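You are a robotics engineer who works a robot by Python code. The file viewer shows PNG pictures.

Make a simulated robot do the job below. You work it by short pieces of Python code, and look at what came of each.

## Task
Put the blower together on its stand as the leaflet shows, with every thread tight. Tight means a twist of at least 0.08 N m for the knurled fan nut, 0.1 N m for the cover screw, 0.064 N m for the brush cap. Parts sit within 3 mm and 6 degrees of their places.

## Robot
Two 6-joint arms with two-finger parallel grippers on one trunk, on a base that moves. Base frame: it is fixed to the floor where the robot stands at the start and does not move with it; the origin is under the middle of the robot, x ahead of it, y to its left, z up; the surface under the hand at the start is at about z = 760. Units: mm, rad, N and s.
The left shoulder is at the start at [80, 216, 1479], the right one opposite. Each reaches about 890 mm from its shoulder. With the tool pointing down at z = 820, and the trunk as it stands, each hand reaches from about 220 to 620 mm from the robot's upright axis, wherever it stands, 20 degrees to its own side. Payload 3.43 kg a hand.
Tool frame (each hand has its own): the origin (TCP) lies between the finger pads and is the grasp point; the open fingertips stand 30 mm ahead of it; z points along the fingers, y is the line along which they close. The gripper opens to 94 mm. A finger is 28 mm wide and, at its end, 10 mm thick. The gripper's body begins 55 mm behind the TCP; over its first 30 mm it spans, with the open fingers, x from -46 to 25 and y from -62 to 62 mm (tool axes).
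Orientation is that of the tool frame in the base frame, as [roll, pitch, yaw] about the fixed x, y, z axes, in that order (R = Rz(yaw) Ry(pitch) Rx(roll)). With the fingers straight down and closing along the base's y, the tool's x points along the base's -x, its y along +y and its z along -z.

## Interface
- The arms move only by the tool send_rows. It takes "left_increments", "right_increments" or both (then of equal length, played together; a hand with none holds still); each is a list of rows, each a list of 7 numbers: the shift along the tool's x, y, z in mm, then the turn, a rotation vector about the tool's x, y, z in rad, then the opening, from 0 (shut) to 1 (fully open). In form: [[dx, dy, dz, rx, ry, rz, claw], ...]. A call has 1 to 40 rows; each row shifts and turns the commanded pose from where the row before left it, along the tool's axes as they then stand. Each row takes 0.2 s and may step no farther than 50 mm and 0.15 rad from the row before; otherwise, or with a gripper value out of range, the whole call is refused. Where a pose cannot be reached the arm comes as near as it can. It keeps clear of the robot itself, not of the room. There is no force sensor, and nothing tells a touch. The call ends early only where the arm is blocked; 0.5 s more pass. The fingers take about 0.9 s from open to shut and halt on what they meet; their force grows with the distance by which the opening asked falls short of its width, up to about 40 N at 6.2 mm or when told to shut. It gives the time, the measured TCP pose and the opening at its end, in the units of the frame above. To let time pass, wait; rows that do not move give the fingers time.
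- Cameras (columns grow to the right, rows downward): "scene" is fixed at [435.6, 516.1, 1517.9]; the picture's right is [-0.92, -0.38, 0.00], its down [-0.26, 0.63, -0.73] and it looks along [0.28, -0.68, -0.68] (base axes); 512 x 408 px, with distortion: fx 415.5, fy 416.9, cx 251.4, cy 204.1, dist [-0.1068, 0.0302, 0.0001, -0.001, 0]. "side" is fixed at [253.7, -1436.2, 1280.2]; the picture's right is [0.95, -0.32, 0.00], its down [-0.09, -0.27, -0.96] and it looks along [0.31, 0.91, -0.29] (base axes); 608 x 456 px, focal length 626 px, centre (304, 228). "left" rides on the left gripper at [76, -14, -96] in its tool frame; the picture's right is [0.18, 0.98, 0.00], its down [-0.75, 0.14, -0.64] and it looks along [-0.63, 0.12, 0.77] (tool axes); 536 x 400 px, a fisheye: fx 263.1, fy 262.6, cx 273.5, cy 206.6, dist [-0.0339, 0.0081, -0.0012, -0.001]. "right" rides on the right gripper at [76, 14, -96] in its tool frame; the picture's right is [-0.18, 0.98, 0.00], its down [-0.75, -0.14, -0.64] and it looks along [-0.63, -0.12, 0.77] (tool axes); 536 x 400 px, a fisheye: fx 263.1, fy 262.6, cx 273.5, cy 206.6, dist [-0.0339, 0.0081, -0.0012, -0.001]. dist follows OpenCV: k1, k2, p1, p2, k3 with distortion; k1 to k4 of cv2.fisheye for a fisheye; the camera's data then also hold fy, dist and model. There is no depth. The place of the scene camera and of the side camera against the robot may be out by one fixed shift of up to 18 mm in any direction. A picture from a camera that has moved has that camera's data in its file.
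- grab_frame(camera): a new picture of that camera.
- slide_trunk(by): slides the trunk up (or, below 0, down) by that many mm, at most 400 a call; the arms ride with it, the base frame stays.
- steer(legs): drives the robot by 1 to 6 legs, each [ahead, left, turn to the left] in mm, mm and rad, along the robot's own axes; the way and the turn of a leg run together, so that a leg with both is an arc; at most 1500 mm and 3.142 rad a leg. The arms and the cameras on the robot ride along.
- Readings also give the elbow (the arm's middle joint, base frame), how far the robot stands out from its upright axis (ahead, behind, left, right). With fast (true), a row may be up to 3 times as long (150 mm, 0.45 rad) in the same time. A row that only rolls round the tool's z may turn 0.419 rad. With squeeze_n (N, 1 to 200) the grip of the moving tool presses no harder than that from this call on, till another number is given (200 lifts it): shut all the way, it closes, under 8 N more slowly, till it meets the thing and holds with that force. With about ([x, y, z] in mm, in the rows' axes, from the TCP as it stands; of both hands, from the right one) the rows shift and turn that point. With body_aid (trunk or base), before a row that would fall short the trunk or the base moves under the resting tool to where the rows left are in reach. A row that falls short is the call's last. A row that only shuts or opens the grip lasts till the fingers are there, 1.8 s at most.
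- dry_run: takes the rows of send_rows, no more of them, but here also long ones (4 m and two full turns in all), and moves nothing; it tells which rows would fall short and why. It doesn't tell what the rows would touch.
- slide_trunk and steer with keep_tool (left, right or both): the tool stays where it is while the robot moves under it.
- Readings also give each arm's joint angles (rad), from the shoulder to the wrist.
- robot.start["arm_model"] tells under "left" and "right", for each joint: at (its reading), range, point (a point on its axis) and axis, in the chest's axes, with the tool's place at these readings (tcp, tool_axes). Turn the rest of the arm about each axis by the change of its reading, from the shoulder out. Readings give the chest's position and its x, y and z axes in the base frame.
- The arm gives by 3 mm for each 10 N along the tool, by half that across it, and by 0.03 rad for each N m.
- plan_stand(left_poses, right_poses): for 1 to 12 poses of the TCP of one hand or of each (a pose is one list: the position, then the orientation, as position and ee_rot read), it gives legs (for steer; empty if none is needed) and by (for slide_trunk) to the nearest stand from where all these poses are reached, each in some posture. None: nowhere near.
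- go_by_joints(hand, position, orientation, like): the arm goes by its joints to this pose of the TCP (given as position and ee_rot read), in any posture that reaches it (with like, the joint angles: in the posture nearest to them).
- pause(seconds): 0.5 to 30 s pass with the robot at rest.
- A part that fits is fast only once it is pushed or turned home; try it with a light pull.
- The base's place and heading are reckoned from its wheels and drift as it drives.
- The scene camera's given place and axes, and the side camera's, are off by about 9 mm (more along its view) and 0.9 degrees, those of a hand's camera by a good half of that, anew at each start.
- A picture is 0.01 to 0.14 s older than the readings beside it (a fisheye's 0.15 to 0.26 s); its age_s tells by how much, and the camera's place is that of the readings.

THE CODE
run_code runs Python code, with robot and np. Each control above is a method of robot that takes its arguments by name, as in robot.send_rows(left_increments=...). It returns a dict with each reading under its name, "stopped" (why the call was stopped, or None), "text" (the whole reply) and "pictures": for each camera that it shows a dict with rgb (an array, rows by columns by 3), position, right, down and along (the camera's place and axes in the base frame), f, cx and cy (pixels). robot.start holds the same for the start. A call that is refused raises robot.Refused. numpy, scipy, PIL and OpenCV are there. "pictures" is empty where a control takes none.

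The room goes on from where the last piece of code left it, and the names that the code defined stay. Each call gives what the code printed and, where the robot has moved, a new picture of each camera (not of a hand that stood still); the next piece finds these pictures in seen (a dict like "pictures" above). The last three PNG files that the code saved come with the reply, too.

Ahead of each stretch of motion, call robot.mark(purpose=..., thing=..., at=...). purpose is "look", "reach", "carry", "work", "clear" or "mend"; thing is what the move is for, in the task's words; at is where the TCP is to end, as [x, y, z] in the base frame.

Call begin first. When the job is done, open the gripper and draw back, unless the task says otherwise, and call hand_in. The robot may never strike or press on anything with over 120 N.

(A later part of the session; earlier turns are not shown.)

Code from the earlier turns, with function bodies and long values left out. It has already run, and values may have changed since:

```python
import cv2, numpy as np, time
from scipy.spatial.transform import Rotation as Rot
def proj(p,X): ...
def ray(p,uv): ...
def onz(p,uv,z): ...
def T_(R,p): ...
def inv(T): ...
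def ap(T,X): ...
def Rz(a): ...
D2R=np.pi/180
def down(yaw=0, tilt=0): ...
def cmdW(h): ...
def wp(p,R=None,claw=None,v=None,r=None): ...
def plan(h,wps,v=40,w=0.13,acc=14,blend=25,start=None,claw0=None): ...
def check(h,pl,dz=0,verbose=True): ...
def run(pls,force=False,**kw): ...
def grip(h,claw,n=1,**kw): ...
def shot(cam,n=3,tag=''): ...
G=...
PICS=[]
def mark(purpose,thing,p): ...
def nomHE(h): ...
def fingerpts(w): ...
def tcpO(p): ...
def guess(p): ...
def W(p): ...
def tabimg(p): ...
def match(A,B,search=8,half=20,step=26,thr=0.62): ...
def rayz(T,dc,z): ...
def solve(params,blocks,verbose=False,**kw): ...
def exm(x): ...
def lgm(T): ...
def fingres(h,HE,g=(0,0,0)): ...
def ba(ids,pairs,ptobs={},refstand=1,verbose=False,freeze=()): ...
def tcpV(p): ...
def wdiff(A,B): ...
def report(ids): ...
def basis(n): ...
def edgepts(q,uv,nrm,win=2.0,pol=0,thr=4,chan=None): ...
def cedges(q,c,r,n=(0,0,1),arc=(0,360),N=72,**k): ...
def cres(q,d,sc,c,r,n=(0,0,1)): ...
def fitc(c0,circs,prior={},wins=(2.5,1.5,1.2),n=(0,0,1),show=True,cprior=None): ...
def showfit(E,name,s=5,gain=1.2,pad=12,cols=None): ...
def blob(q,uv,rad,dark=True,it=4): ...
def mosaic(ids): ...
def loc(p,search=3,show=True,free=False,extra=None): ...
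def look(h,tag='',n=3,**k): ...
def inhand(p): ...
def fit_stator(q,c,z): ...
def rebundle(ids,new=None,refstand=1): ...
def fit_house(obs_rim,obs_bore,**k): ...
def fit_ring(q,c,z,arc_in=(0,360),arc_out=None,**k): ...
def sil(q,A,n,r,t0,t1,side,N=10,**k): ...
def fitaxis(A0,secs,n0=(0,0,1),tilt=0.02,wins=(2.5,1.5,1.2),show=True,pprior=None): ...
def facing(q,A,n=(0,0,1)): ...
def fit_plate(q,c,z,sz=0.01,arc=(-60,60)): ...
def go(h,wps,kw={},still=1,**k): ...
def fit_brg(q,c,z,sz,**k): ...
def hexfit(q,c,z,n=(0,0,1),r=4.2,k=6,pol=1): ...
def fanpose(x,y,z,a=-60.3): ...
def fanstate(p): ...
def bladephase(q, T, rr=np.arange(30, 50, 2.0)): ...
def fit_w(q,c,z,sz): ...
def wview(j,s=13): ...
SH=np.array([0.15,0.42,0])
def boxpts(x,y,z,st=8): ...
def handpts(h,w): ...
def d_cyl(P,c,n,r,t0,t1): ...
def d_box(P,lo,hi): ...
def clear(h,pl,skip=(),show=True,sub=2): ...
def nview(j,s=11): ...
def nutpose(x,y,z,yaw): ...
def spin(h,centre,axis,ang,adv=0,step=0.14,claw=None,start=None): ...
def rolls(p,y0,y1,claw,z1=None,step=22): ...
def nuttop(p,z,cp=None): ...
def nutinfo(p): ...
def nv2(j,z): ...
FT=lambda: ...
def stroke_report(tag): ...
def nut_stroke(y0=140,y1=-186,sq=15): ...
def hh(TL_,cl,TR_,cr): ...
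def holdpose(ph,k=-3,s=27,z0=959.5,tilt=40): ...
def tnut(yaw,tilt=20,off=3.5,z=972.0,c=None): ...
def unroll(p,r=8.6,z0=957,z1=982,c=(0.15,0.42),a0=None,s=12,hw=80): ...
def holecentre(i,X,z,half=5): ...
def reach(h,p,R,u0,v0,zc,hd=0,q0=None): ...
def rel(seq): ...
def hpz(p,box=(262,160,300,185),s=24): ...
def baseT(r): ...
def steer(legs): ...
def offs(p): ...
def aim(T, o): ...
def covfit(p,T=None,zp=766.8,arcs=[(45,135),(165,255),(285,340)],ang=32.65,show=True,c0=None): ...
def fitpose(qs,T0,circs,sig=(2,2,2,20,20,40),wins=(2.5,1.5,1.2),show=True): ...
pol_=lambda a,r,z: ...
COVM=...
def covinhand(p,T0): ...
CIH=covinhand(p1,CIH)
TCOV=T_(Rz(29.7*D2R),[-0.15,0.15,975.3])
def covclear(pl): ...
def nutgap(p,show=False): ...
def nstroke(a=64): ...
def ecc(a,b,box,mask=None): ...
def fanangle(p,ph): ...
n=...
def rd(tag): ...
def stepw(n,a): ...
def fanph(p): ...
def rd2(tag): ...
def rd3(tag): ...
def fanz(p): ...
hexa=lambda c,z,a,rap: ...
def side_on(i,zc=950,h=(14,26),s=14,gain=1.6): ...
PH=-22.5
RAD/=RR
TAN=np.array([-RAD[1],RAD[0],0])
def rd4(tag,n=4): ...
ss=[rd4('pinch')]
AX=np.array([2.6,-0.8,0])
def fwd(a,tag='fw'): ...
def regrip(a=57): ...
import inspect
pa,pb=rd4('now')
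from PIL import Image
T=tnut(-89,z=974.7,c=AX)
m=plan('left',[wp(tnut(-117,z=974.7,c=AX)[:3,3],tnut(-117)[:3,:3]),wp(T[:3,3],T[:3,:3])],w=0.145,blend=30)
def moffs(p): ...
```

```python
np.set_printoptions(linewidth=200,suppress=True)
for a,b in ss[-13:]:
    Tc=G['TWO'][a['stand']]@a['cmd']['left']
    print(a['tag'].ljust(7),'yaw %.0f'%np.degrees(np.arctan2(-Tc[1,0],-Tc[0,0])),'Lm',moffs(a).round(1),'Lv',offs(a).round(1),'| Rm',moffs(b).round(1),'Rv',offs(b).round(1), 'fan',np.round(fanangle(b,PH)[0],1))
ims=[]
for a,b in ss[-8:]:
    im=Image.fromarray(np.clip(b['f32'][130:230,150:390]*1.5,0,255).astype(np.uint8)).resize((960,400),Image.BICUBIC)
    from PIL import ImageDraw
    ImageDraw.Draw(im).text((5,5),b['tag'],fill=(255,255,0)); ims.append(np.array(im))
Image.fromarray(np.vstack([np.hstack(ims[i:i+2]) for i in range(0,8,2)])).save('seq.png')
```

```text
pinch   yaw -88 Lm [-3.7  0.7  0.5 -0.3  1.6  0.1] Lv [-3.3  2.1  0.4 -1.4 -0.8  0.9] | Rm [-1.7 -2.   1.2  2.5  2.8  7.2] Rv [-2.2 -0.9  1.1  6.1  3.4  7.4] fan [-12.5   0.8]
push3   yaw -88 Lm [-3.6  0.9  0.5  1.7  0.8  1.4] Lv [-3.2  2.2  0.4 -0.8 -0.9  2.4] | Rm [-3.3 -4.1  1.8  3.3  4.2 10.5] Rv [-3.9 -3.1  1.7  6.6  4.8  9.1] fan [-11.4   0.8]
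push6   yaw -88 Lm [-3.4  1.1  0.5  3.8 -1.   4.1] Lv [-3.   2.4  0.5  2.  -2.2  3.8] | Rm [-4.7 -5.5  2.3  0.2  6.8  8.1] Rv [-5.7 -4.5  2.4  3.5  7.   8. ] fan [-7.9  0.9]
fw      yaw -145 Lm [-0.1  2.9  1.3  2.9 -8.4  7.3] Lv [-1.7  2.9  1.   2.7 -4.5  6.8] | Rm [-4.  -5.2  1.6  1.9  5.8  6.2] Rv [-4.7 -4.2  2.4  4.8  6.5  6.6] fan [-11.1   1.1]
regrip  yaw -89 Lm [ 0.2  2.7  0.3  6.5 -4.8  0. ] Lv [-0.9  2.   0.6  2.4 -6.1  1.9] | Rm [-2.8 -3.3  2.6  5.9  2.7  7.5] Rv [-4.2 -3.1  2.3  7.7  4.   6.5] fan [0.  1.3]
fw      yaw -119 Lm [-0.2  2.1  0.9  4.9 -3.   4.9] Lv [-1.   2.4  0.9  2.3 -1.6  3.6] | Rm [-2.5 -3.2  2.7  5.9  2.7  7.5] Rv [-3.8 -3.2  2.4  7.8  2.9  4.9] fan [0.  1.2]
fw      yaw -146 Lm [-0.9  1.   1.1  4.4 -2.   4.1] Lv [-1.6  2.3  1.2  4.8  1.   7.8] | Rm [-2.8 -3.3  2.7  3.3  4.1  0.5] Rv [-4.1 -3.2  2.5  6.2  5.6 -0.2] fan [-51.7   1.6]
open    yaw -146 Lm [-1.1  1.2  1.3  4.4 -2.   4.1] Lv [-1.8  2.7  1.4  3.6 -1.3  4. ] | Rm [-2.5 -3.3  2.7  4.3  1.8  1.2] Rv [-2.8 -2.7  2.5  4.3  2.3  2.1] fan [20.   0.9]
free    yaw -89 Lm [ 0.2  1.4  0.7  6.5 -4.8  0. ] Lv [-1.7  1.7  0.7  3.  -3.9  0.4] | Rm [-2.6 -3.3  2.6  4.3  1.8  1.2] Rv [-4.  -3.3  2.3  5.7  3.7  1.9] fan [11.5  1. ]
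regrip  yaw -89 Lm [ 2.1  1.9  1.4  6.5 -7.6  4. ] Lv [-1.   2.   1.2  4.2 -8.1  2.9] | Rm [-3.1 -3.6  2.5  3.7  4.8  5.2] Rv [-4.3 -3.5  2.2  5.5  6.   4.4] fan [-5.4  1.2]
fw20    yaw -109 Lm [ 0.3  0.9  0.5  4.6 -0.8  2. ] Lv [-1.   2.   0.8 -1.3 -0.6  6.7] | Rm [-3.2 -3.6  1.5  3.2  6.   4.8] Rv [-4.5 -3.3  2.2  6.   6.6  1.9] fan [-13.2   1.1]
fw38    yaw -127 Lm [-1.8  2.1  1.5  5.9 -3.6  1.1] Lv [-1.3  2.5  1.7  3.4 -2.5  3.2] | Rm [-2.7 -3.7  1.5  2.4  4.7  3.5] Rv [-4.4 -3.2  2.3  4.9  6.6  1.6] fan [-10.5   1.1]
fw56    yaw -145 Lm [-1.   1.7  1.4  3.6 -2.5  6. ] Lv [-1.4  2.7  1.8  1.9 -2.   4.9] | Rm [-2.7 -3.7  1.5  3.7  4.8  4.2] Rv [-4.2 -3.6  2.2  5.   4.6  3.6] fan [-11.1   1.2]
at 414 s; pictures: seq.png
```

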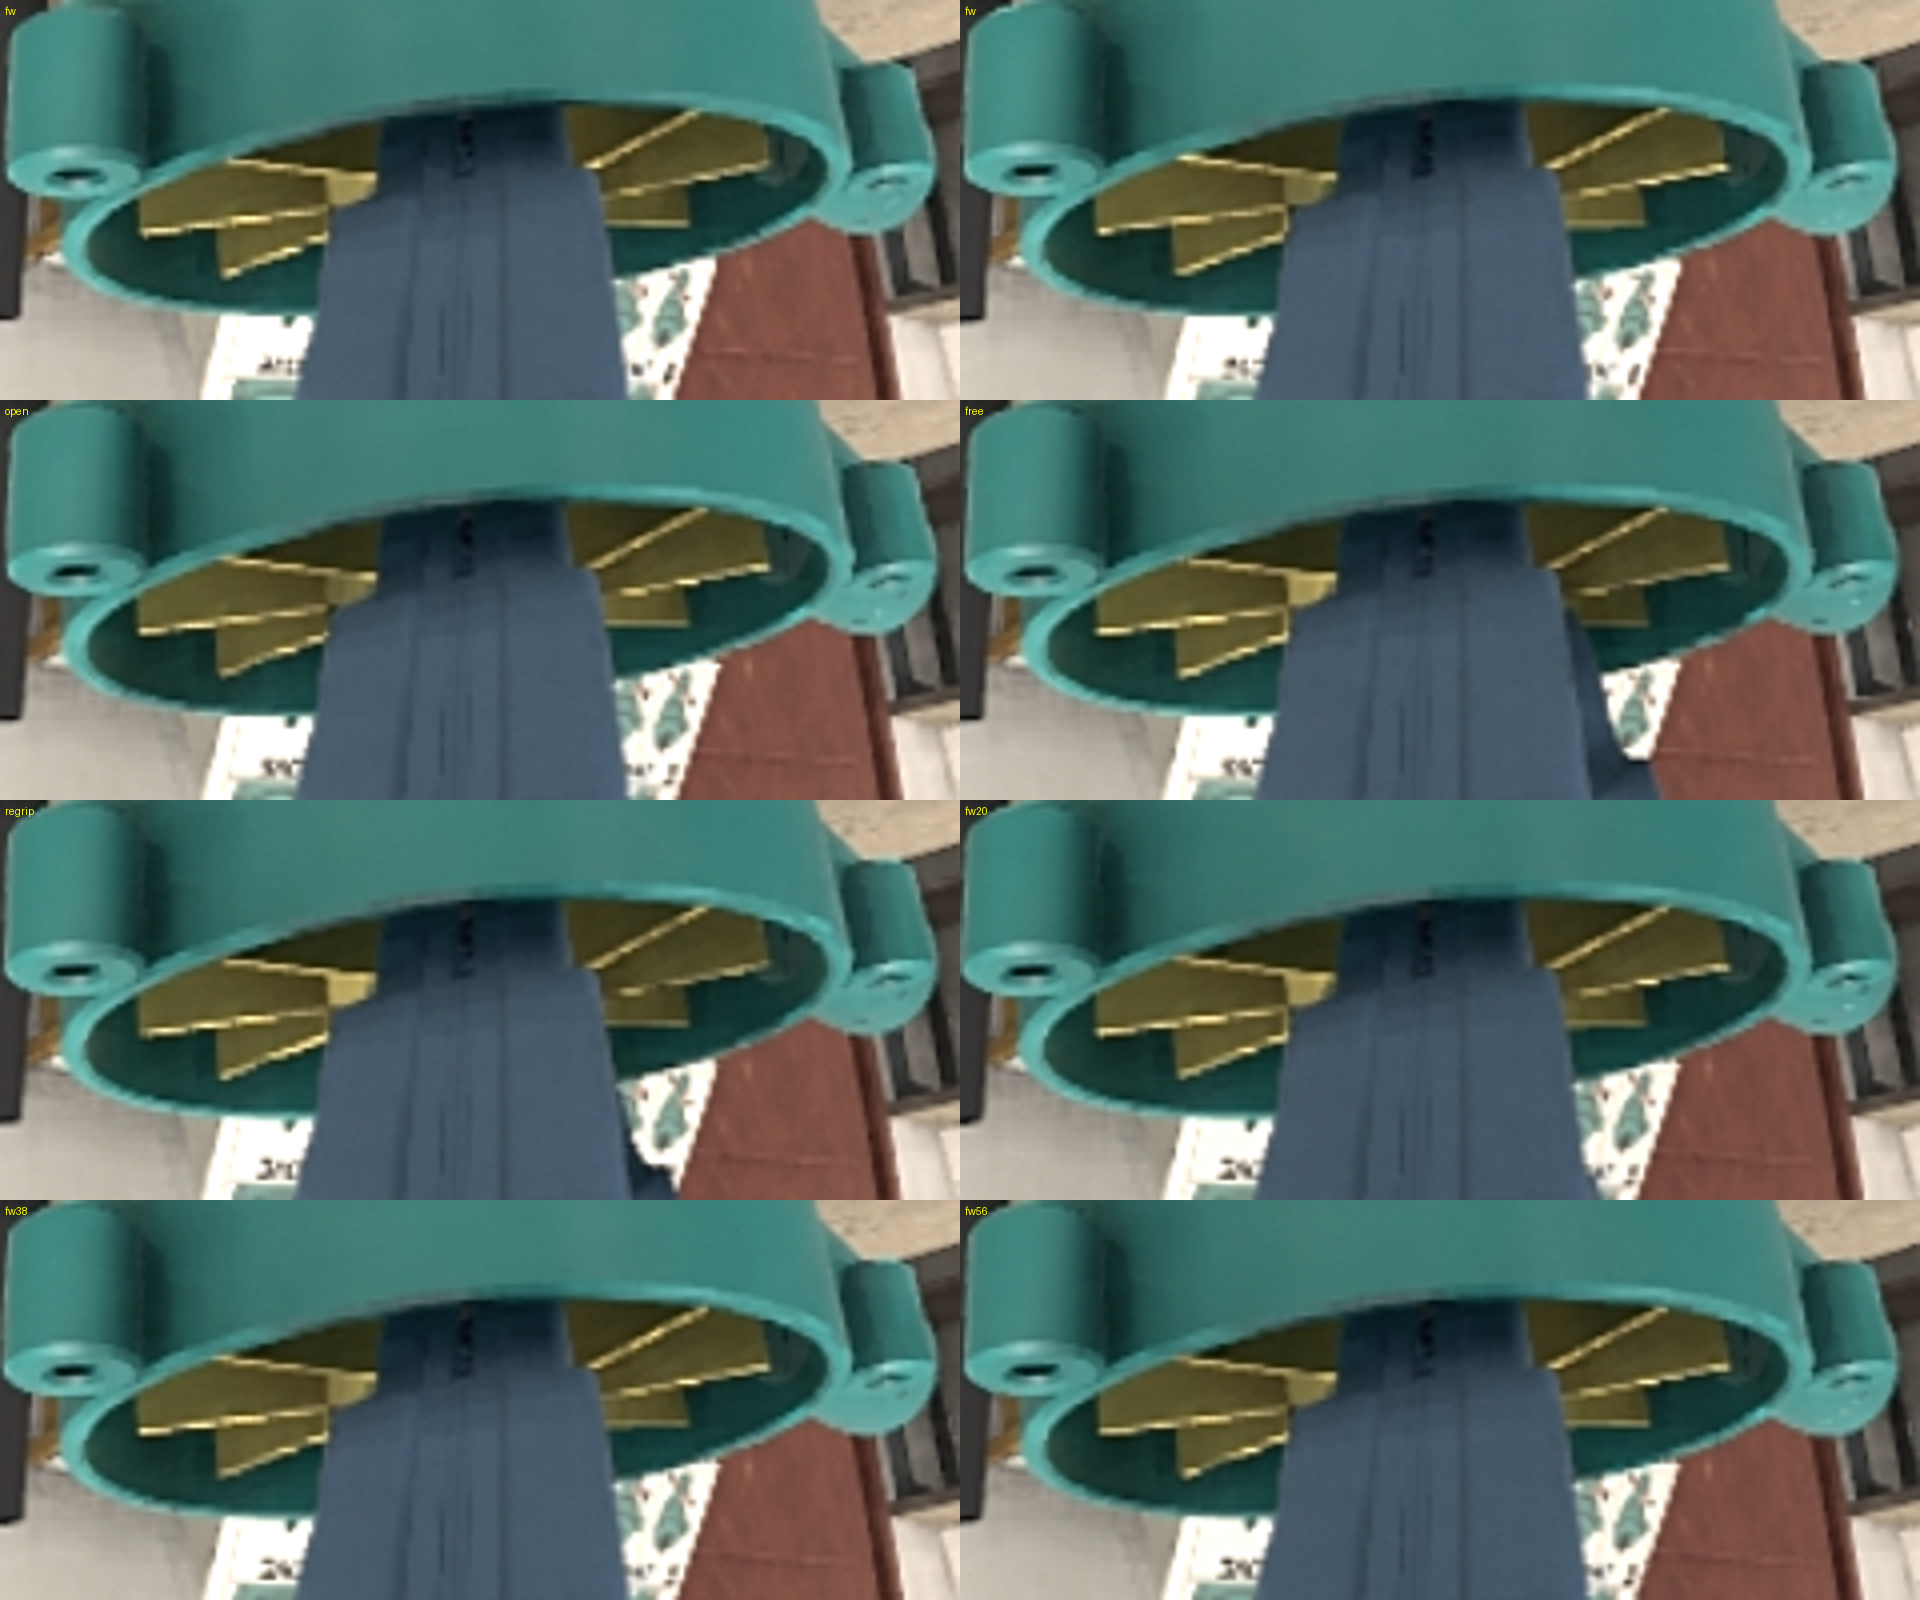

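```python
def stroke(tag):
    grip('left',0.25,1); T=tnut(-89,z=974.7,c=AX)
    m=plan('left',[wp(tnut(-117,z=974.7,c=AX)[:3,3],tnut(-117)[:3,:3]),wp(T[:3,3],T[:3,:3])],w=0.145,blend=30); run({'left':m}); grip('left',0,1)
    fwd(57,tag); return offs(ss[-1][0])[5]
for k in range(3):
    l=stroke('s%d'%k)
    if l>10: break
```

```text
s0     w 16.5 0.8 | L yaw lag   4.3 pos rad -1.77 tan -0.19 z 1.12 | R rad -5.42 tan 0.25 z -1.13 yaw 0.2 off [-1.9 -2.8  1.6] fan -16 dz 0.80
s1     w 16.6 0.8 | L yaw lag  -0.7 pos rad -1.96 tan -0.31 z 1.51 | R rad -3.85 tan -1.11 z -0.48 yaw 1.6 off [-3.9 -3.1  2.2] fan -6 dz 1.11
s2     w 16.1 0.8 | L yaw lag  -0.2 pos rad -1.81 tan -0.40 z 1.73 | R rad -5.01 tan 0.24 z -1.20 yaw 3.7 off [-2.2 -3.1  1.5] fan -4 dz 0.92
at 433 s; pictures: scene, side
```

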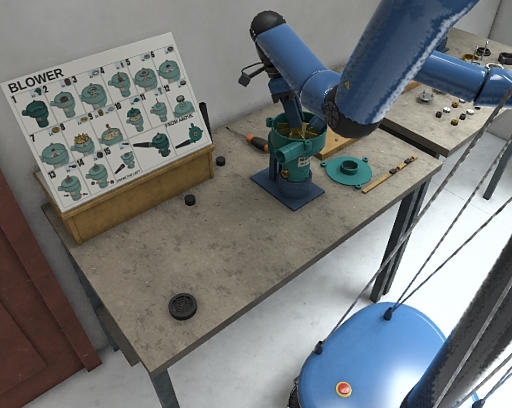

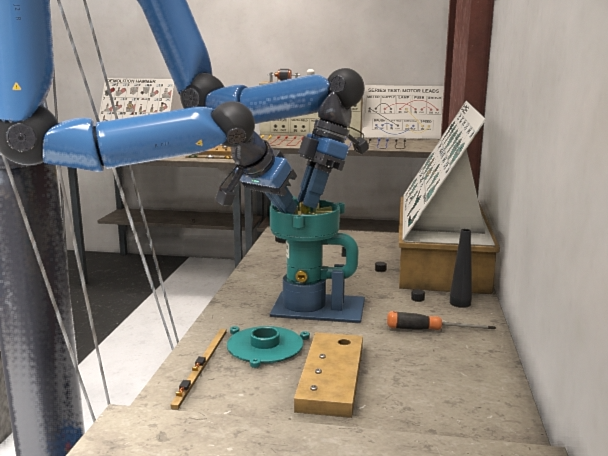

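```python
import cv2
from scipy.optimize import least_squares
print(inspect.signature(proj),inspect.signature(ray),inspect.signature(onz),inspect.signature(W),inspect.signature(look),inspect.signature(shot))
q=W(ss[-1][0]); print(q.keys() if hasattr(q,'keys') else q)
print([ (p['id'],p['tag'],p['cam']) for p in PICS[-24:]] if isinstance(PICS,list) else type(PICS))
```

```text
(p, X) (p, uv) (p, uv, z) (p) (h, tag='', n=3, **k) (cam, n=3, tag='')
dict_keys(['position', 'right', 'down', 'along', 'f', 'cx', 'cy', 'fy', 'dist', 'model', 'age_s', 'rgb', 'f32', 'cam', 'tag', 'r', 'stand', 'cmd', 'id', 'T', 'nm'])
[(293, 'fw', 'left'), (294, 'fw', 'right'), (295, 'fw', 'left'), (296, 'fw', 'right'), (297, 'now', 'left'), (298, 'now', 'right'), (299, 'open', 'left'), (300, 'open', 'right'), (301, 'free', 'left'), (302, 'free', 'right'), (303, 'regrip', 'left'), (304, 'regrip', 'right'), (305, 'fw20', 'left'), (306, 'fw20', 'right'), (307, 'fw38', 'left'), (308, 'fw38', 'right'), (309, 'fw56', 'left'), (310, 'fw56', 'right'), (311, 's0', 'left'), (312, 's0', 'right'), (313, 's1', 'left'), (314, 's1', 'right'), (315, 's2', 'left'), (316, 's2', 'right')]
at 433 s; pictures: none, as the robot has not moved
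```

```python
def depth3d(q,uv):
    """rough 3D point for each pixel: housing (teal) or bench or far"""
    D=np.array([ray(q,u) for u in uv]).reshape(-1,3); C=np.array(q['position']); X=[]; kind=[]
    im=cv2.GaussianBlur(q['f32'],(0,0),1.0)
    for d,u in zip(D,uv):
        x,y=int(round(u[0])),int(round(u[1])); pt=im[max(0,y-6):y+7,max(0,x-6):x+7].reshape(-1,3)
        teal=((pt[:,1]>pt[:,0]*1.35)&(pt[:,1]>pt[:,2]*0.93)).mean(); blue=((pt[:,2]>pt[:,0]*1.3)&(pt[:,2]>pt[:,1]*1.12)).mean(); brass=((pt[:,2]<pt[:,1]*0.6)).mean()
        t=(965-C[2])/d[2] if d[2]<0 else 1e9; P=C+t*d; r=np.hypot(*P[:2])
        if blue>0.02: X.append(P); kind.append(-1); continue
        if teal>0.95 and 56<r<95: X.append(P); kind.append(0); continue
        if teal>0.02 or r<60: X.append(P); kind.append(-1); continue
        t=(760-C[2])/d[2] if d[2]<0 else 1e9; P=C+t*d
        if -205<P[0]<400 and -420<P[1]<560: X.append(P); kind.append(1); continue
        t=min((0-C[2])/d[2] if d[2]<0 else 1e9,(405-C[0])/d[0] if d[0]>0 else 1e9,1500); X.append(C+t*d); kind.append(2)
    return np.array(X),np.array(kind)
def relpose(pA,pB,show=False,ymax=235):
    q=W(pA); gA=pA['f32'].mean(2); gB=pB['f32'].mean(2); gB=gB*gA[gA>20].mean()/gB[gA>20].mean()
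    a8,b8=[np.clip(g*1.2,0,255).astype(np.uint8) for g in (gA,gB)]
    m=np.zeros(gA.shape,np.uint8); cv2.circle(m,(273,206),245,255,-1); m[ymax:]=0
    u=cv2.goodFeaturesToTrack(a8,700,0.004,5,mask=m,blockSize=7).reshape(-1,2)
    v,st,e=cv2.calcOpticalFlowPyrLK(a8,b8,u,None,winSize=(13,13),maxLevel=2,criteria=(3,50,0.001))
    X,k=depth3d(q,u); ok=(st[:,0]==1)&(k>=0); X,u,v,k=X[ok],u[ok],v[ok],k[ok]
    T=tcpV(pA); c=T[:3,3]; u0=np.array(proj(q,X))
    def res(x):
        R=Rot.from_rotvec(x[3:]*1e-3).as_matrix(); Y=(X-c-x[:3])@R+c
        return ((np.array(proj(q,Y))-u0)-(v-u)).ravel()
    s=least_squares(res,np.zeros(6),loss='soft_l1',f_scale=0.08,diff_step=None,x_scale=1.0)
    J=s.jac; r=res(s.x); sd=1.48*np.median(abs(r)); cov=np.linalg.inv(J.T@J)*sd**2
    if show: print('n',np.bincount(k),'sd %.2f'%sd,'+-',np.sqrt(np.diag(cov)).round(2))
    return s.x
PI={p['id']:p for p in PICS}
for a,b in [(295,297),(297,299),(296,298),(298,300),(301,303),(302,304),(299,309),(309,311),(311,313),(313,315),(294,296),(300,302),(304,306),(306,308),(308,310),(310,312),(312,314),(314,316)]:
    print(a,b,PI[a]['cam'],PI[a]['tag'],'->',PI[b]['tag'],relpose(PI[a],PI[b],show=(a<298)).round(2))
```

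```text
n [ 34 180 276] sd 0.02 +- [0.   0.   0.   0.01 0.   0.  ]
295 297 left fw -> now [ 0.    0.    0.01  0.   -0.02  0.01]
n [ 31 185 277] sd 0.11 +- [0.02 0.02 0.03 0.06 0.05 0.04]
297 299 left now -> open [-0.26  0.14  0.23 -0.63 -2.8  -3.81]
n [ 16 260 141] sd 0.01 +- [0.   0.   0.   0.   0.01 0.  ]
296 298 right fw -> now [ 0.02  0.01  0.01 -0.02  0.04  0.01]
298 300 right now -> open [ 0.28 -0.07 -0.05 -0.32 -0.86  3.08]
301 303 left free -> regrip [ 0.82  0.27  0.2   1.11 -4.41  2.19]
302 304 right free -> regrip [-0.34 -0.19 -0.08 -0.41  2.28  1.95]
299 309 left open -> fw56 [ 0.36  0.49  0.37 -2.36 -0.44 17.76]
309 311 left fw56 -> s0 [  0.    -0.4   -0.27   1.86   4.   -17.49]
311 313 left s0 -> s1 [ 0.12  0.05  0.46 -0.21 -0.59 -4.75]
313 315 left s1 -> s2 [-0.04  0.3   0.1   0.13 -0.81  0.28]
n [ 15 290 147] sd 0.10 +- [0.03 0.03 0.02 0.05 0.08 0.06]
294 296 right fw -> fw [-0.29  0.03  0.08 -1.75  2.51 -5.15]
300 302 right open -> free [-0.17 -0.06 -0.03 -0.2  -0.71 -0.91]
304 306 right regrip -> fw20 [-0.1   0.27 -0.03  0.55  0.73 -2.26]
306 308 right fw20 -> fw38 [ 0.1  -0.14  0.   -0.46 -0.24  0.33]
308 310 right fw38 -> fw56 [ 0.16 -0.16 -0.02 -0.62 -2.02  1.43]
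310 312 right fw56 -> s0 [-0.1   0.47 -0.12  1.31  0.86 -3.57]
312 314 right s0 -> s1 [ 0.21 -0.06 -0.03 -0.93 -1.07  1.67]
314 316 right s1 -> s2 [-0.27 -0.41  0.02 -1.1   1.73  1.69]
at 433 s; pictures: none, as the robot has not moved
```

```python
def wrench(pFree,pLoad,c=None,axis=(0,0,1),**k):
    """load on the hand in pLoad relative to pFree: force (N, W) and torque about the line through c"""
    x=relpose(pFree,pLoad,**k); T=tcpV(pFree); R=T[:3,:3]; c=np.r_[SH[:2],975] if c is None else np.array(c,float)
    F=R@((R.T@x[:3])*[6.67,6.67,3.33]); M=x[3:]/30+np.cross(T[:3,3]-c,F)*1e-3
    return F,M@np.array(axis,float),x
F,M,x=wrench(PI[299],PI[297]); print('left at release',F.round(1),round(M,3))
F,M,x=wrench(PI[301],PI[303]); print('left grip only',F.round(1),round(M,3))
for i in range(284,317,2):
    F,M,x=wrench(PI[302],PI[i]); print(i,PI[i]['tag'].ljust(7),'F rad %.1f tan %.1f z %.1f'%(F@RAD,F@TAN,F[2]),'torque %.3f'%M, PI[i]['r']['left_grip_width'], np.round(PI[i]['r']['chest position'],1))
```

```text
left at release [ 1.9 -0.6 -1.1] 0.102
left grip only [5.5 1.5 0.5] -0.003
284 pinch   F rad 15.7 tan -3.4 z -4.3 torque -0.035 16.7 [ 217.5 -144.7 1505. ]
286 push3   F rad 14.7 tan -2.3 z -4.3 torque 0.073 16.7 [ 216.7 -144.9 1504.2]
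288 push6   F rad 11.7 tan -2.3 z -2.7 torque 0.076 16.7 [ 215.3 -145.7 1504.4]
290 fw      F rad 5.5 tan -0.5 z -1.0 torque 0.113 16.7 [ 215.8 -145.8 1504.4]
292 regrip  F rad -0.6 tan 1.0 z 0.4 torque 0.221 16.0 [ 216.3 -145.5 1504.8]
294 fw      F rad -0.4 tan 0.0 z 0.1 torque 0.092 16.0 [ 216.1 -145.4 1504.8]
296 fw      F rad 0.1 tan -1.7 z 0.5 torque -0.164 16.0 [ 216.  -145.2 1504.8]
298 now     F rad 0.1 tan -1.7 z 0.5 torque -0.167 16.0 [ 216.  -145.2 1504.8]
300 open    F rad -0.8 tan 0.7 z 0.4 torque 0.068 23.3 [ 216.  -145.3 1504.8]
302 free    F rad 0.0 tan 0.0 z 0.0 torque 0.000 23.3 [ 215.9 -145.3 1504.8]
304 regrip  F rad 2.1 tan -0.9 z -0.9 torque 0.016 16.7 [ 216.1 -145.5 1504.8]
306 fw20    F rad 1.9 tan -2.8 z -0.9 torque -0.157 15.9 [ 216.1 -145.2 1504.7]
308 fw38    F rad 1.7 tan -1.5 z -0.6 torque -0.078 16.0 [ 216.  -145.6 1504.8]
310 fw56    F rad 1.6 tan -0.1 z -0.7 torque 0.046 16.0 [ 216.  -145.4 1504.8]
312 s0      F rad 0.2 tan -2.3 z -0.2 torque -0.186 16.5 [ 216.  -145.3 1504.8]
314 s1      F rad -0.3 tan -0.9 z -0.6 torque -0.061 16.6 [ 216.1 -145.3 1504.8]
316 s2      F rad 2.4 tan -0.1 z -1.3 torque 0.041 16.1 [ 216.1 -145.3 1504.8]
at 433 s; pictures: none, as the robot has not moved
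```

```python
grip('left',0.25,1); T=tnut(-89,z=974.7,c=AX)
pO=(look('left','op',n=3,show=False),look('right','op',n=3,show=False))
F,M,x=wrench(pO[0],ss[-1][0]); print('left before release',F.round(1),round(M,3)); F,M,x=wrench(PI[302],pO[1]); print('right open',round(M,3))
m=plan('left',[wp(tnut(-117,z=974.7,c=AX)[:3,3],tnut(-117)[:3,:3]),wp(T[:3,3],T[:3,:3])],w=0.145,blend=30); run({'left':m}); grip('left',0,1)
def rt(tag):
    pa,pb=look('left',tag,n=3,show=False),look('right',tag,n=3,show=False); ss.append((pa,pb)); F,M,x=wrench(PI[302],pb)
    print(tag,'w',G['r']['left_grip_width'],'F rad %.1f tan %.1f z %.1f'%(F@RAD,F@TAN,F[2]),'torque %.3f'%M,'L lag %.1f'%offs(pa)[5]); return M
tot=0
for k in range(7):
    m=spin('left',AX,(0,0,1),-8*D2R,claw=0)[-1:]; run({'left':m*3}); tot+=8
    M=rt('p%d'%tot)
    if M<-0.15: break
```

```text
left before release [ 1.1 -0.2 -1.3] 0.036
right open 0.138
p8 w 17.0 F rad 0.4 tan 0.3 z -0.8 torque 0.123 L lag 6.6
p16 w 17.0 F rad -0.6 tan 0.3 z -0.9 torque 0.132 L lag 3.0
p24 w 17.0 F rad 0.7 tan -0.1 z -1.5 torque 0.080 L lag 1.4
p32 w 17.0 F rad 1.9 tan -2.1 z -1.5 torque -0.082 L lag 3.1
p40 w 16.2 F rad 0.7 tan -1.6 z -0.9 torque -0.043 L lag 1.1
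p48 w 16.1 F rad 0.5 tan -1.7 z -1.0 torque -0.079 L lag 8.1
p56 w 16.1 F rad -0.2 tan -2.4 z -0.6 torque -0.171 L lag 7.7
at 441 s; pictures: scene, side
```

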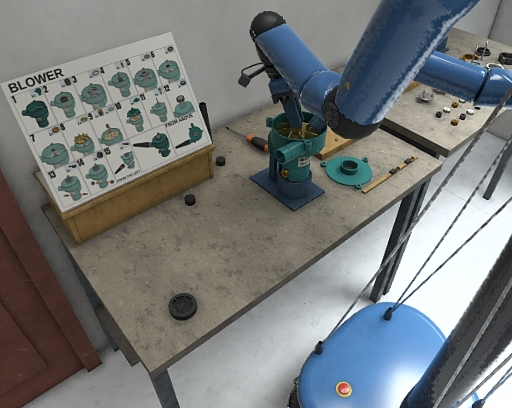

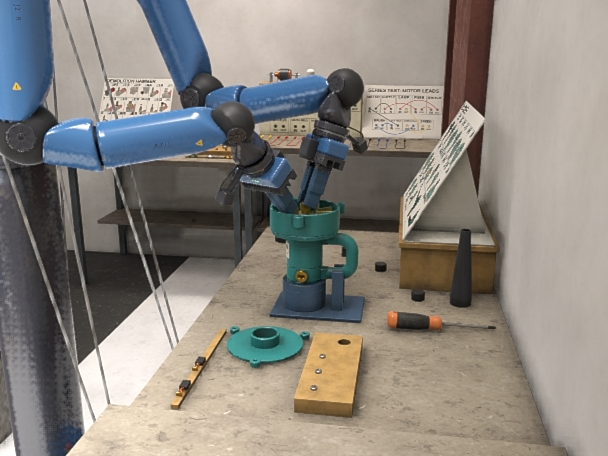

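```python
grip('left',0.25,1)
pO=(look('left','op',n=3,show=False),look('right','op',n=3,show=False))
F,M,x=wrench(pO[0],ss[-1][0]); print('left before release',F.round(1),round(M,3),x.round(2)); F,M,x=wrench(pO[1],ss[-1][1]); print('right before release',F.round(1),round(M,3),x.round(2)); F,M,x=wrench(PI[302],pO[1]); print('right open',round(M,3))
```

```text
left before release [ 1.6 -0.4 -0.5] 0.372 [ 0.23 -0.06 -0.08  5.28 -1.77 11.75]
right before release [-1.2  1.4  0.1] -0.16 [-0.16  0.24 -0.02  0.8   0.41 -2.12]
right open -0.022
at 442 s; pictures: scene, left, side
```

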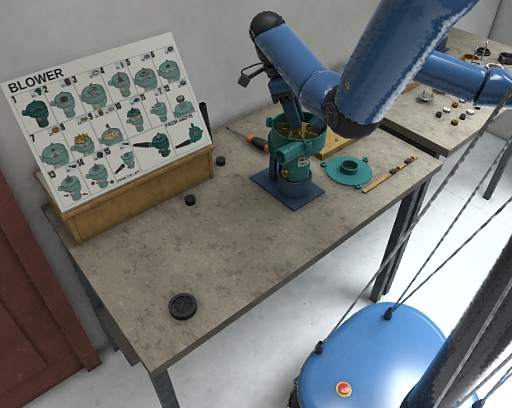

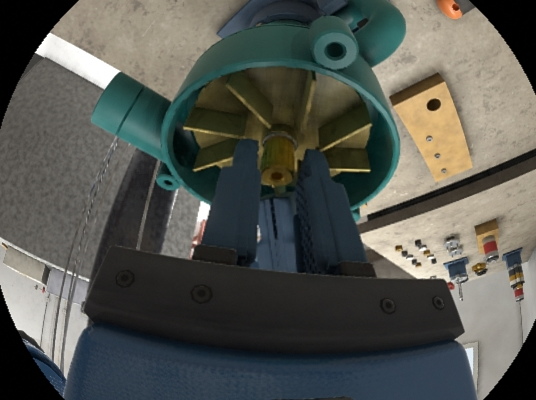

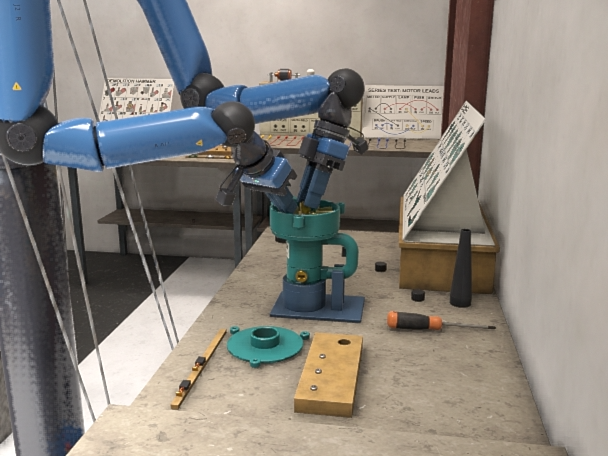

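```python
TL=cmdW('left'); TR=cmdW('right')
mark('clear','knurled fan nut',[-125,441,920])
L1=TL[:3,3]-TL[:3,2]*30+[0,0,12]
pl=plan('left',[wp(L1,TL[:3,:3])],v=14)
R1=TR[:3,3]+np.array([-1.9,-2.3,1.2])+0.4*RAD
pr=[(T_(TR[:3,:3],TR[:3,3]+(R1-TR[:3,3])*t),0) for t in (0.5,1)]
pr+= [pr[-1]]*(len(pl)-len(pr))
print(len(pl))
run({'left':pl,'right':pr})
pb=look('right','unl',show=False); print(offs(pb).round(1), wrench(PI[302],pb)[0].round(1))
grip('right',0.06,1)
pl=plan('left',[wp(L1+[10,25,50],down(-135,15),0.25),wp([-20,250,1060],down(-60,5),0.6),wp([-125,441,920],down(0),0.85)],v=40,w=0.14,blend=60)
R2=R1-TR[:3,2]*45+[0,0,12]
pr=plan('right',[wp(R2,TR[:3,:3],0.06,v=18),wp([-70,-130,1040],down(48,22),0.4),wp([-44,-180,900],down(29.7),0.8),wp([-42,-180,850],down(29.7),0.8)],v=36,blend=40)
print(len(pl),len(pr)); check('left',pl); check('right',pr); clear('left',pl); clear('right',pr)
n=max(len(pl),len(pr)); print(min(hh(pl[min(i,len(pl)-1)][0],0.3,pr[min(i,len(pr)-1)][0],0.1) for i in range(n)))
```

```text
4
left rows 4 worst margin,joint,row (np.float64(-0.078), 5, 3) err 0.0 end q [-0.26  0.33  0.    1.54  0.31 -2.09 -2.15]
Traceback (most recent call last):
  File "code170", line 9, in <module>
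    run({'left':pl,'right':pr})
    ~~~^^^^^^^^^^^^^^^^^^^^^^^^
RuntimeError: out of reach
at 442 s; pictures: none, as the robot has not moved
```

```python
TA=tnut(-125,tilt=18,z=1000,c=AX+[3,4,0])
pl=plan('left',[wp(TA[:3,3],TA[:3,:3])],v=14)
pr=[(T_(TR[:3,:3],TR[:3,3]+(R1-TR[:3,3])*t),0) for t in (0.5,1)]
pr+= [pr[-1]]*(len(pl)-len(pr))
check('left',pl); print([round(hh(a[0],0.25,b[0],0.0),1) for a,b in zip(pl,pr)], hh(TL,0.25,TR,0))
for a,_ in pl: print(ap(a,[-3.5,0,30]).round(1))
```

```text
left rows 4 worst margin,joint,row (np.float64(0.031), 5, 1) err 0.0 end q [-0.25  0.23  0.    1.64  0.32 -1.97 -1.82]
[np.float64(11.1), np.float64(18.7), np.float64(26.1), np.float64(28.9)] 7.488245291701862
[  3.   -0.2 979. ]
[  4.    1.  987.3]
[  5.    2.4 995.7]
[   5.6    3.2 1000. ]
at 442 s; pictures: none, as the robot has not moved
```

```python
run({'left':pl,'right':pr})
pb=look('right','unl',show=False); print(offs(pb).round(1), wrench(PI[302],pb)[0].round(1))
grip('right',0.06,1)
L1=TA[:3,3]
pl=plan('left',[wp(L1+[10,45,40],down(-105,12),0.3),wp([-30,270,1050],down(-45,5),0.6),wp([-125,441,920],down(0),0.85)],v=40,w=0.14,blend=60)
R2=R1-TR[:3,2]*45+[0,0,12]
pr=plan('right',[wp(R2,TR[:3,:3],0.06,v=18),wp([-70,-140,1030],down(48,22),0.4),wp([-44,-180,920],down(29.7),0.8),wp([-42,-180,850],down(29.7),0.8)],v=36,blend=40)
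print(len(pl),len(pr)); check('left',pl); check('right',pr); clear('left',pl); clear('right',pr)
n=max(len(pl),len(pr)); print(min(hh(pl[min(i,len(pl)-1)][0],0.3,pr[min(i,len(pr)-1)][0],0.1) for i in range(n)))
```

```text
[-2.1 -1.8  0.7  3.8  4.4  4.6] [-1.8 -5.9 -3.1]
19 14
left rows 19 worst margin,joint,row (np.float64(-0.034), 5, 4) err 0.0 end q [ 0.83  0.01  0.    1.61 -0.   -1.63 -0.83]
right rows 14 worst margin,joint,row (np.float64(0.376), 5, 9) err 0.0 end q [-0.23 -0.02  0.    1.43  0.   -1.41 -0.29]
left clearance {'volute': (29.2, 0)}
right clearance {'volute': (6.3, 0), 'bosses': (22.9, 0)}
32.09286017806033
at 445 s; pictures: scene, right, left, side
```

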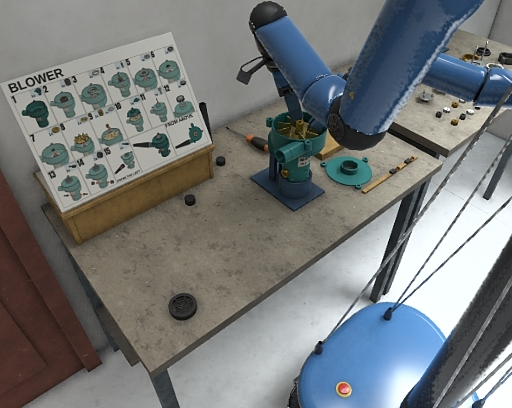

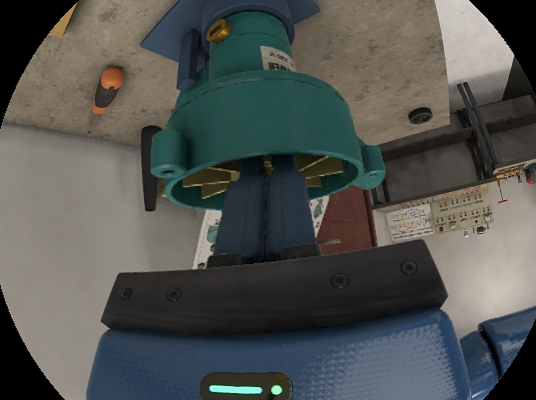

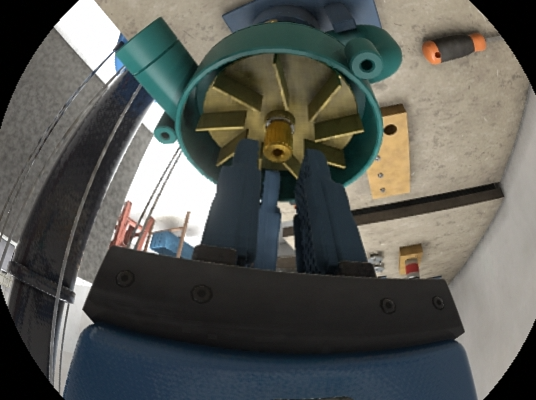

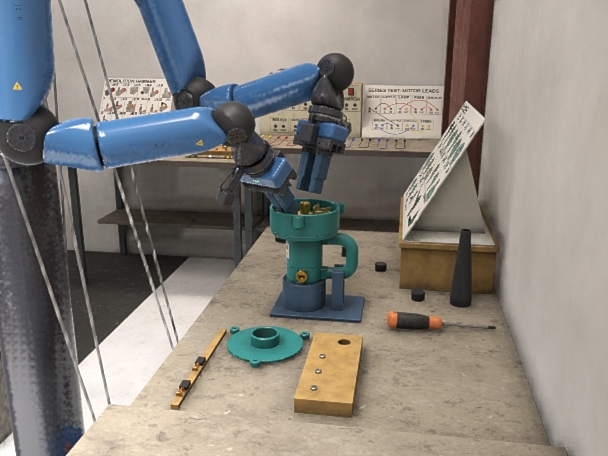

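```python
pl=plan('left',[wp(L1+[10,50,14],down(-108,8),0.3),wp([-40,280,1010],down(-45,3),0.6),wp([-125,441,920],down(0),0.85)],v=40,w=0.14,blend=60)
check('left',pl); print(clear('left',pl))
n=max(len(pl),len(pr)); print(min(hh(pl[min(i,len(pl)-1)][0],0.3,pr[min(i,len(pr)-1)][0],0.1) for i in range(n)))
mark('reach','cover',[-42,-180,850])
run({'left':pl+[pl[-1]]*(n+1-len(pl)),'right':pr+[pr[-1]]*(n+1-len(pr))})
pc=look('right','cov'); pg=look('left','grille')
print(offs(pc).round(1),offs(pg).round(1))
T0=T_(Rz(29.7*D2R),[-43,-180,766]); Tc,E=fitpose(W(pc),T0,COVM,sig=(5,5,3,10,10,100),wins=(4,2.5,1.5,1.2)); showfit(E,'cov.png')
print(np.degrees(np.arctan2(Tc[1,0],Tc[0,0])))
```

```text
left rows 19 worst margin,joint,row (np.float64(0.032), 5, 3) err 0.0 end q [ 0.83  0.01  0.    1.61 -0.   -1.63 -0.83]
left clearance {'volute': (25.2, 1), 'bosses': (33.9, 2), 'outlet': (33.5, 6)}
{'volute': (25.2, 1), 'bosses': (33.9, 2), 'outlet': (33.5, 6)}
31.20099558244964
pic 336 right n 182 rms 0.06 sd [0.08 0.09 0.05] tcp [ -43.5  -180.26  850.49] vis-meas [-0.2  1.2 -0.7  0.5 -0.   1.6] vis-cmd [-1.5 -0.3  0.5 -0.1  0.5  2.5]
pic 337 left n 312 rms 0.06 sd [0.08 0.09 0.08] tcp [-124.9   443.8   924.54] vis-meas [-1.2  0.5 -0.6  0.6 -0.7 -1.3] vis-cmd [ 0.1  2.8  4.5  1.5  3.7 -4.2]
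[-1.5 -0.3  0.5 -0.1  0.5  2.5] [ 0.1  2.8  4.5  1.5  3.7 -4.2]
pose [ -43.38 -181.4   766.41] dx [-1.02 -1.03  0.41 -2.89 -2.85 -4.61] sd [0.04 0.03 0.08 2.05 1.04 0.64] [(30, 0.17), (43, 0.24), (36, 0.23), (27, 0.31), (31, 0.12)]
29.4363411895331
at 449 s; pictures: scene, right, left, side, cov.png
```

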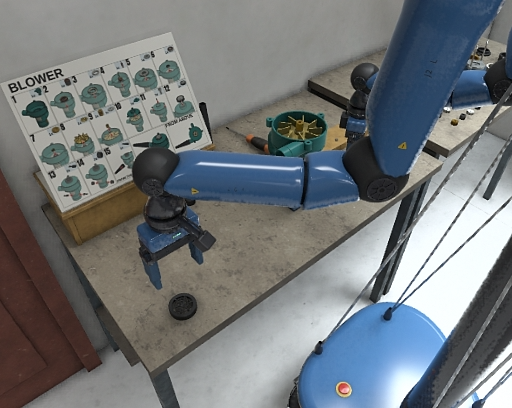

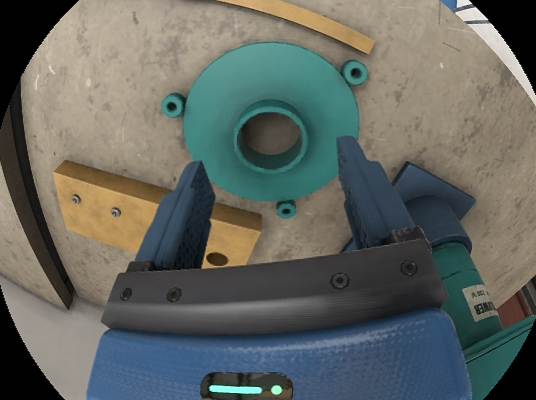

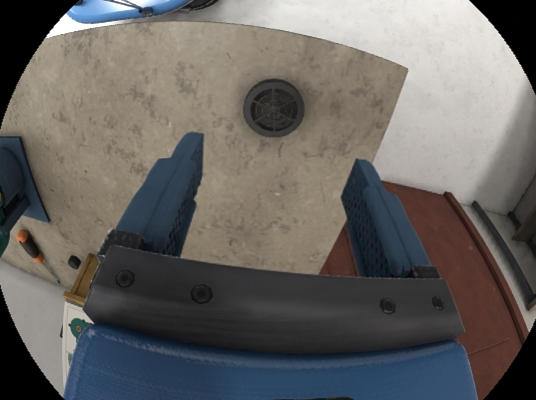

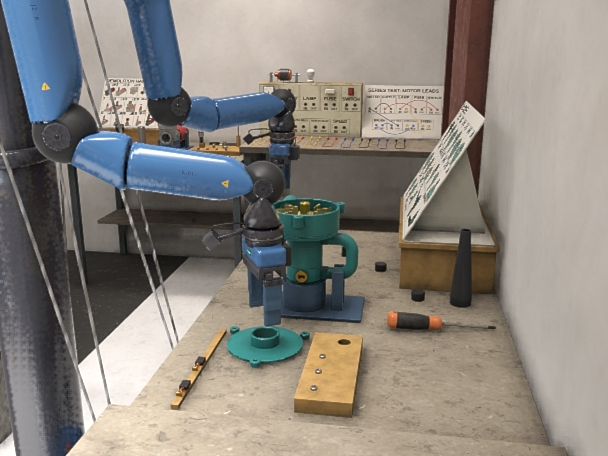

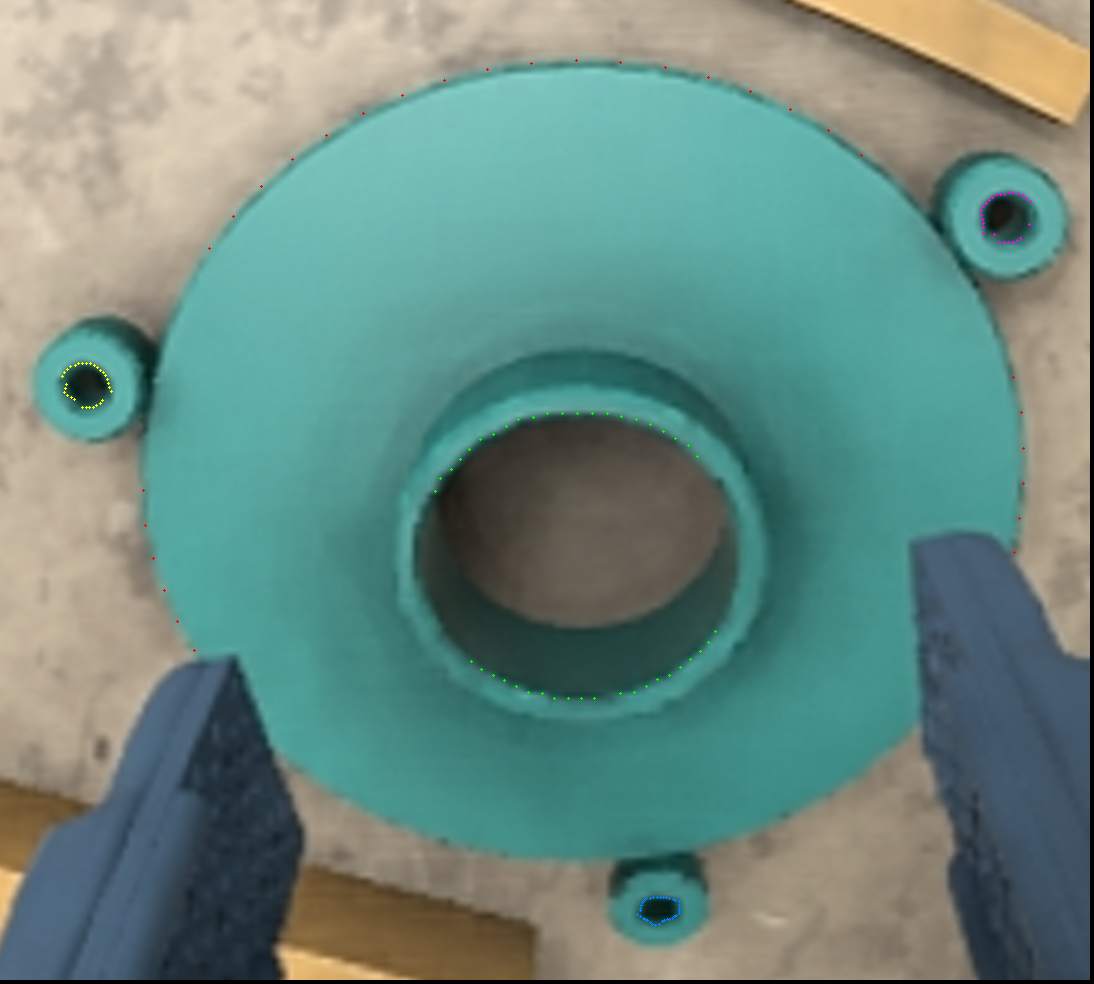

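```python
o=offs(pc); Tg=aim(T_(down(29.4),[-43.38,-181.4,799.0]),o)
mark('reach','cover',Tg[:3,3])
go('right',[wp(Tg[:3,3],Tg[:3,:3],0.7)],v=22,still=0)
grip('right',0,1,squeeze_n=200); print(G['r']['right_grip_width'])
mark('carry','cover',[1,1,1028])
pl=plan('right',[wp(Tg[:3,3]+[0,0,20],Tg[:3,:3],0,v=14),wp([-46,-186,1040],down(29.7),0),wp([1.5,1,1040],down(29.7),0),wp([1.5,1,1028],down(29.7),0)],v=36,blend=18)
for T,c in pl: print(T[:3,3].round(0),end=' ')
run({'right':pl+[pl[-1]]*2})
p=look('right','cov2'); CI=covinhand(p,CIH); print(offs(p).round(2)); Tc=tcpV(p)@CI; print(wdiff(Tc,TCOV).round(2))
```

```text
50.9
[ -42. -181.  806.] [ -42. -181.  819.] [ -42. -182.  840.] [ -43. -182.  873.] [ -44. -183.  908.] [ -44. -184.  942.] [ -45. -185.  977.] [ -45. -185. 1012.] [ -44. -178. 1038.] [ -36. -146. 1040.] [ -27. -113. 1040.] [ -19.  -79. 1040.] [ -10.  -45. 1040.] [  -2.  -14. 1040.] [   1.    1. 1035.] [   2.    1. 1028.] pic 338 right n 439 rms 0.09 sd [0.08 0.11 0.04] tcp [  -0.02    1.5  1028.49] vis-meas [-0.6  1.9  0.1 -0.4  1.2  1.5] vis-cmd [-1.5  0.5  0.5 -1.2  4.   2.5]
in hand [-1.25 -0.16 -0.09  0.87  2.23  5.47] grip 50.9 t 456.0
[-1.52  0.5   0.49 -1.17  4.    2.48]
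[ 0.46  1.51 20.64  3.99  4.88 -1.93]
at 456 s; pictures: scene, right, side
```

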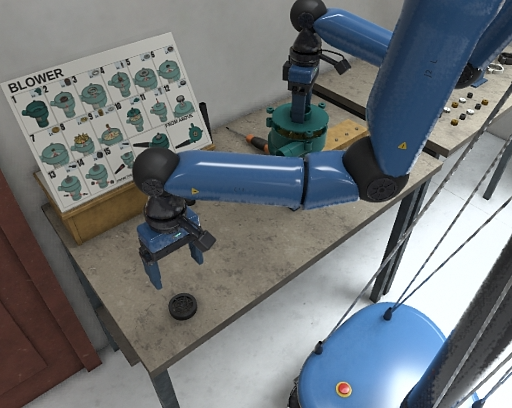

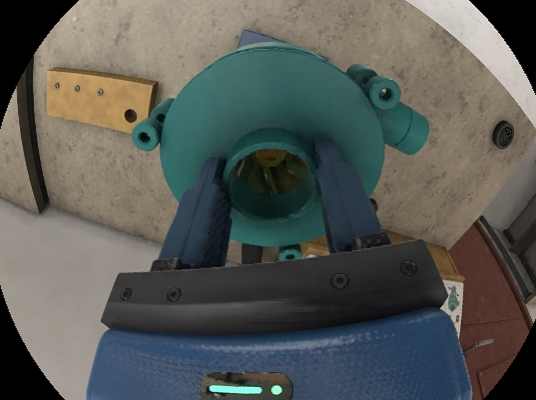

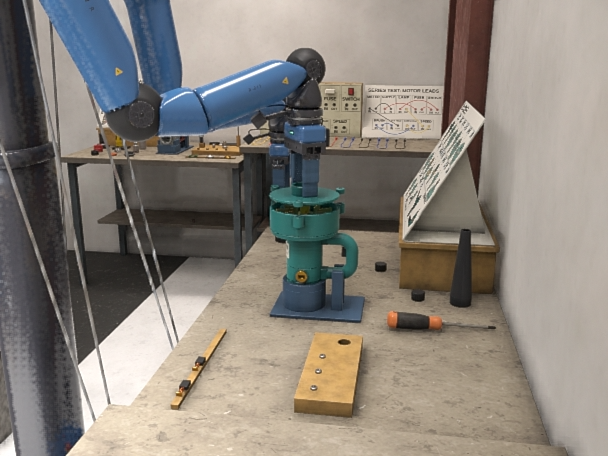

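```python
o=offs(p); Tt=T_(TCOV[:3,:3],[-0.15,0.15,981.0])@inv(CI); Ta=aim(Tt,o); mark('carry','cover',Ta[:3,3]-[0,0,5])
go('right',[wp(Ta[:3,3],Ta[:3,:3],0)],v=8,still=2)
p=look('right','cov3'); CI=covinhand(p,CI); o=offs(p); Tc=tcpV(p)@CI; print(o.round(2),wdiff(Tc,TCOV).round(2))
```

```text
pic 339 right n 433 rms 0.09 sd [0.07 0.1  0.04] tcp [  -1.37   -0.02 1012.84] vis-meas [-0.2  1.1 -0.8 -0.9  0.1 -0.6] vis-cmd [-2.3  0.4 -0.2 -3.   2.5  9.4]
in hand [-0.13  0.    0.1  -1.26 -0.01  0.47] grip 50.9 t 457.0
[-2.25  0.36 -0.22 -2.97  2.49  9.42] [-0.57 -0.13  4.89 -0.7  -0.89  6.48]
at 457 s; pictures: scene, right, side
```

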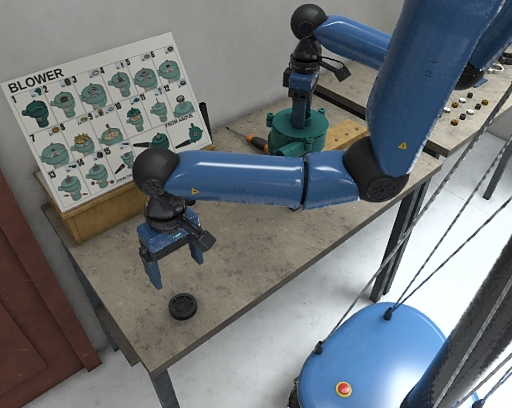

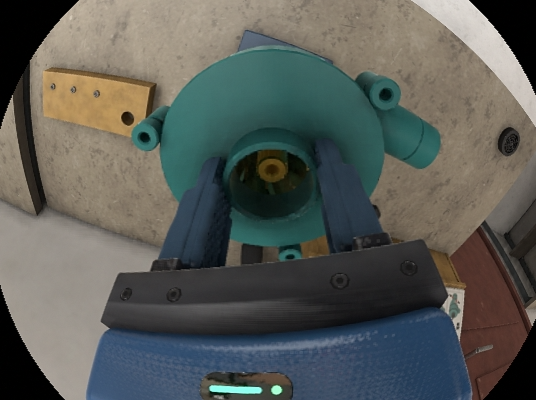

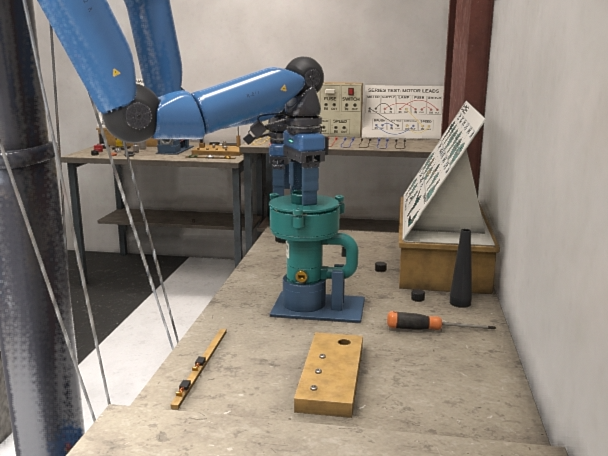

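```python
o2=o.copy(); o2[5]=7.0; o2[0]=-2.1
Ta=aim(T_(TCOV[:3,:3],[-0.15,0.15,975.6])@inv(CI),o2); mark('work','cover',Ta[:3,3]-[0,0,4])
pl=[(T_(Ta[:3,:3],Ta[:3,3]+[0,0,dz]),0) for dz in (4,2,0,-2,-4,-4,-4)]
run({'right':pl})
p=look('right','cov4'); CI=covinhand(p,CI); o=offs(p); Tc=tcpV(p)@CI; print(o.round(2),wdiff(Tc,TCOV).round(2))
```

```text
pic 340 right n 432 rms 0.09 sd [0.07 0.1  0.04] tcp [  -0.88    0.01 1008.96] vis-meas [-0.6  1.1  0.1  1.8  0.1  2.4] vis-cmd [-2.2  0.3  4.5  1.9  6.6  4.5]
in hand [-0.01  0.02  0.03 -2.29  0.55 -0.96] grip 50.9 t 458.5
[-2.21  0.28  4.49  1.91  6.64  4.53] [-0.25  0.1   0.98  6.58  5.78 -1.53]
at 459 s; pictures: scene, right, side
```

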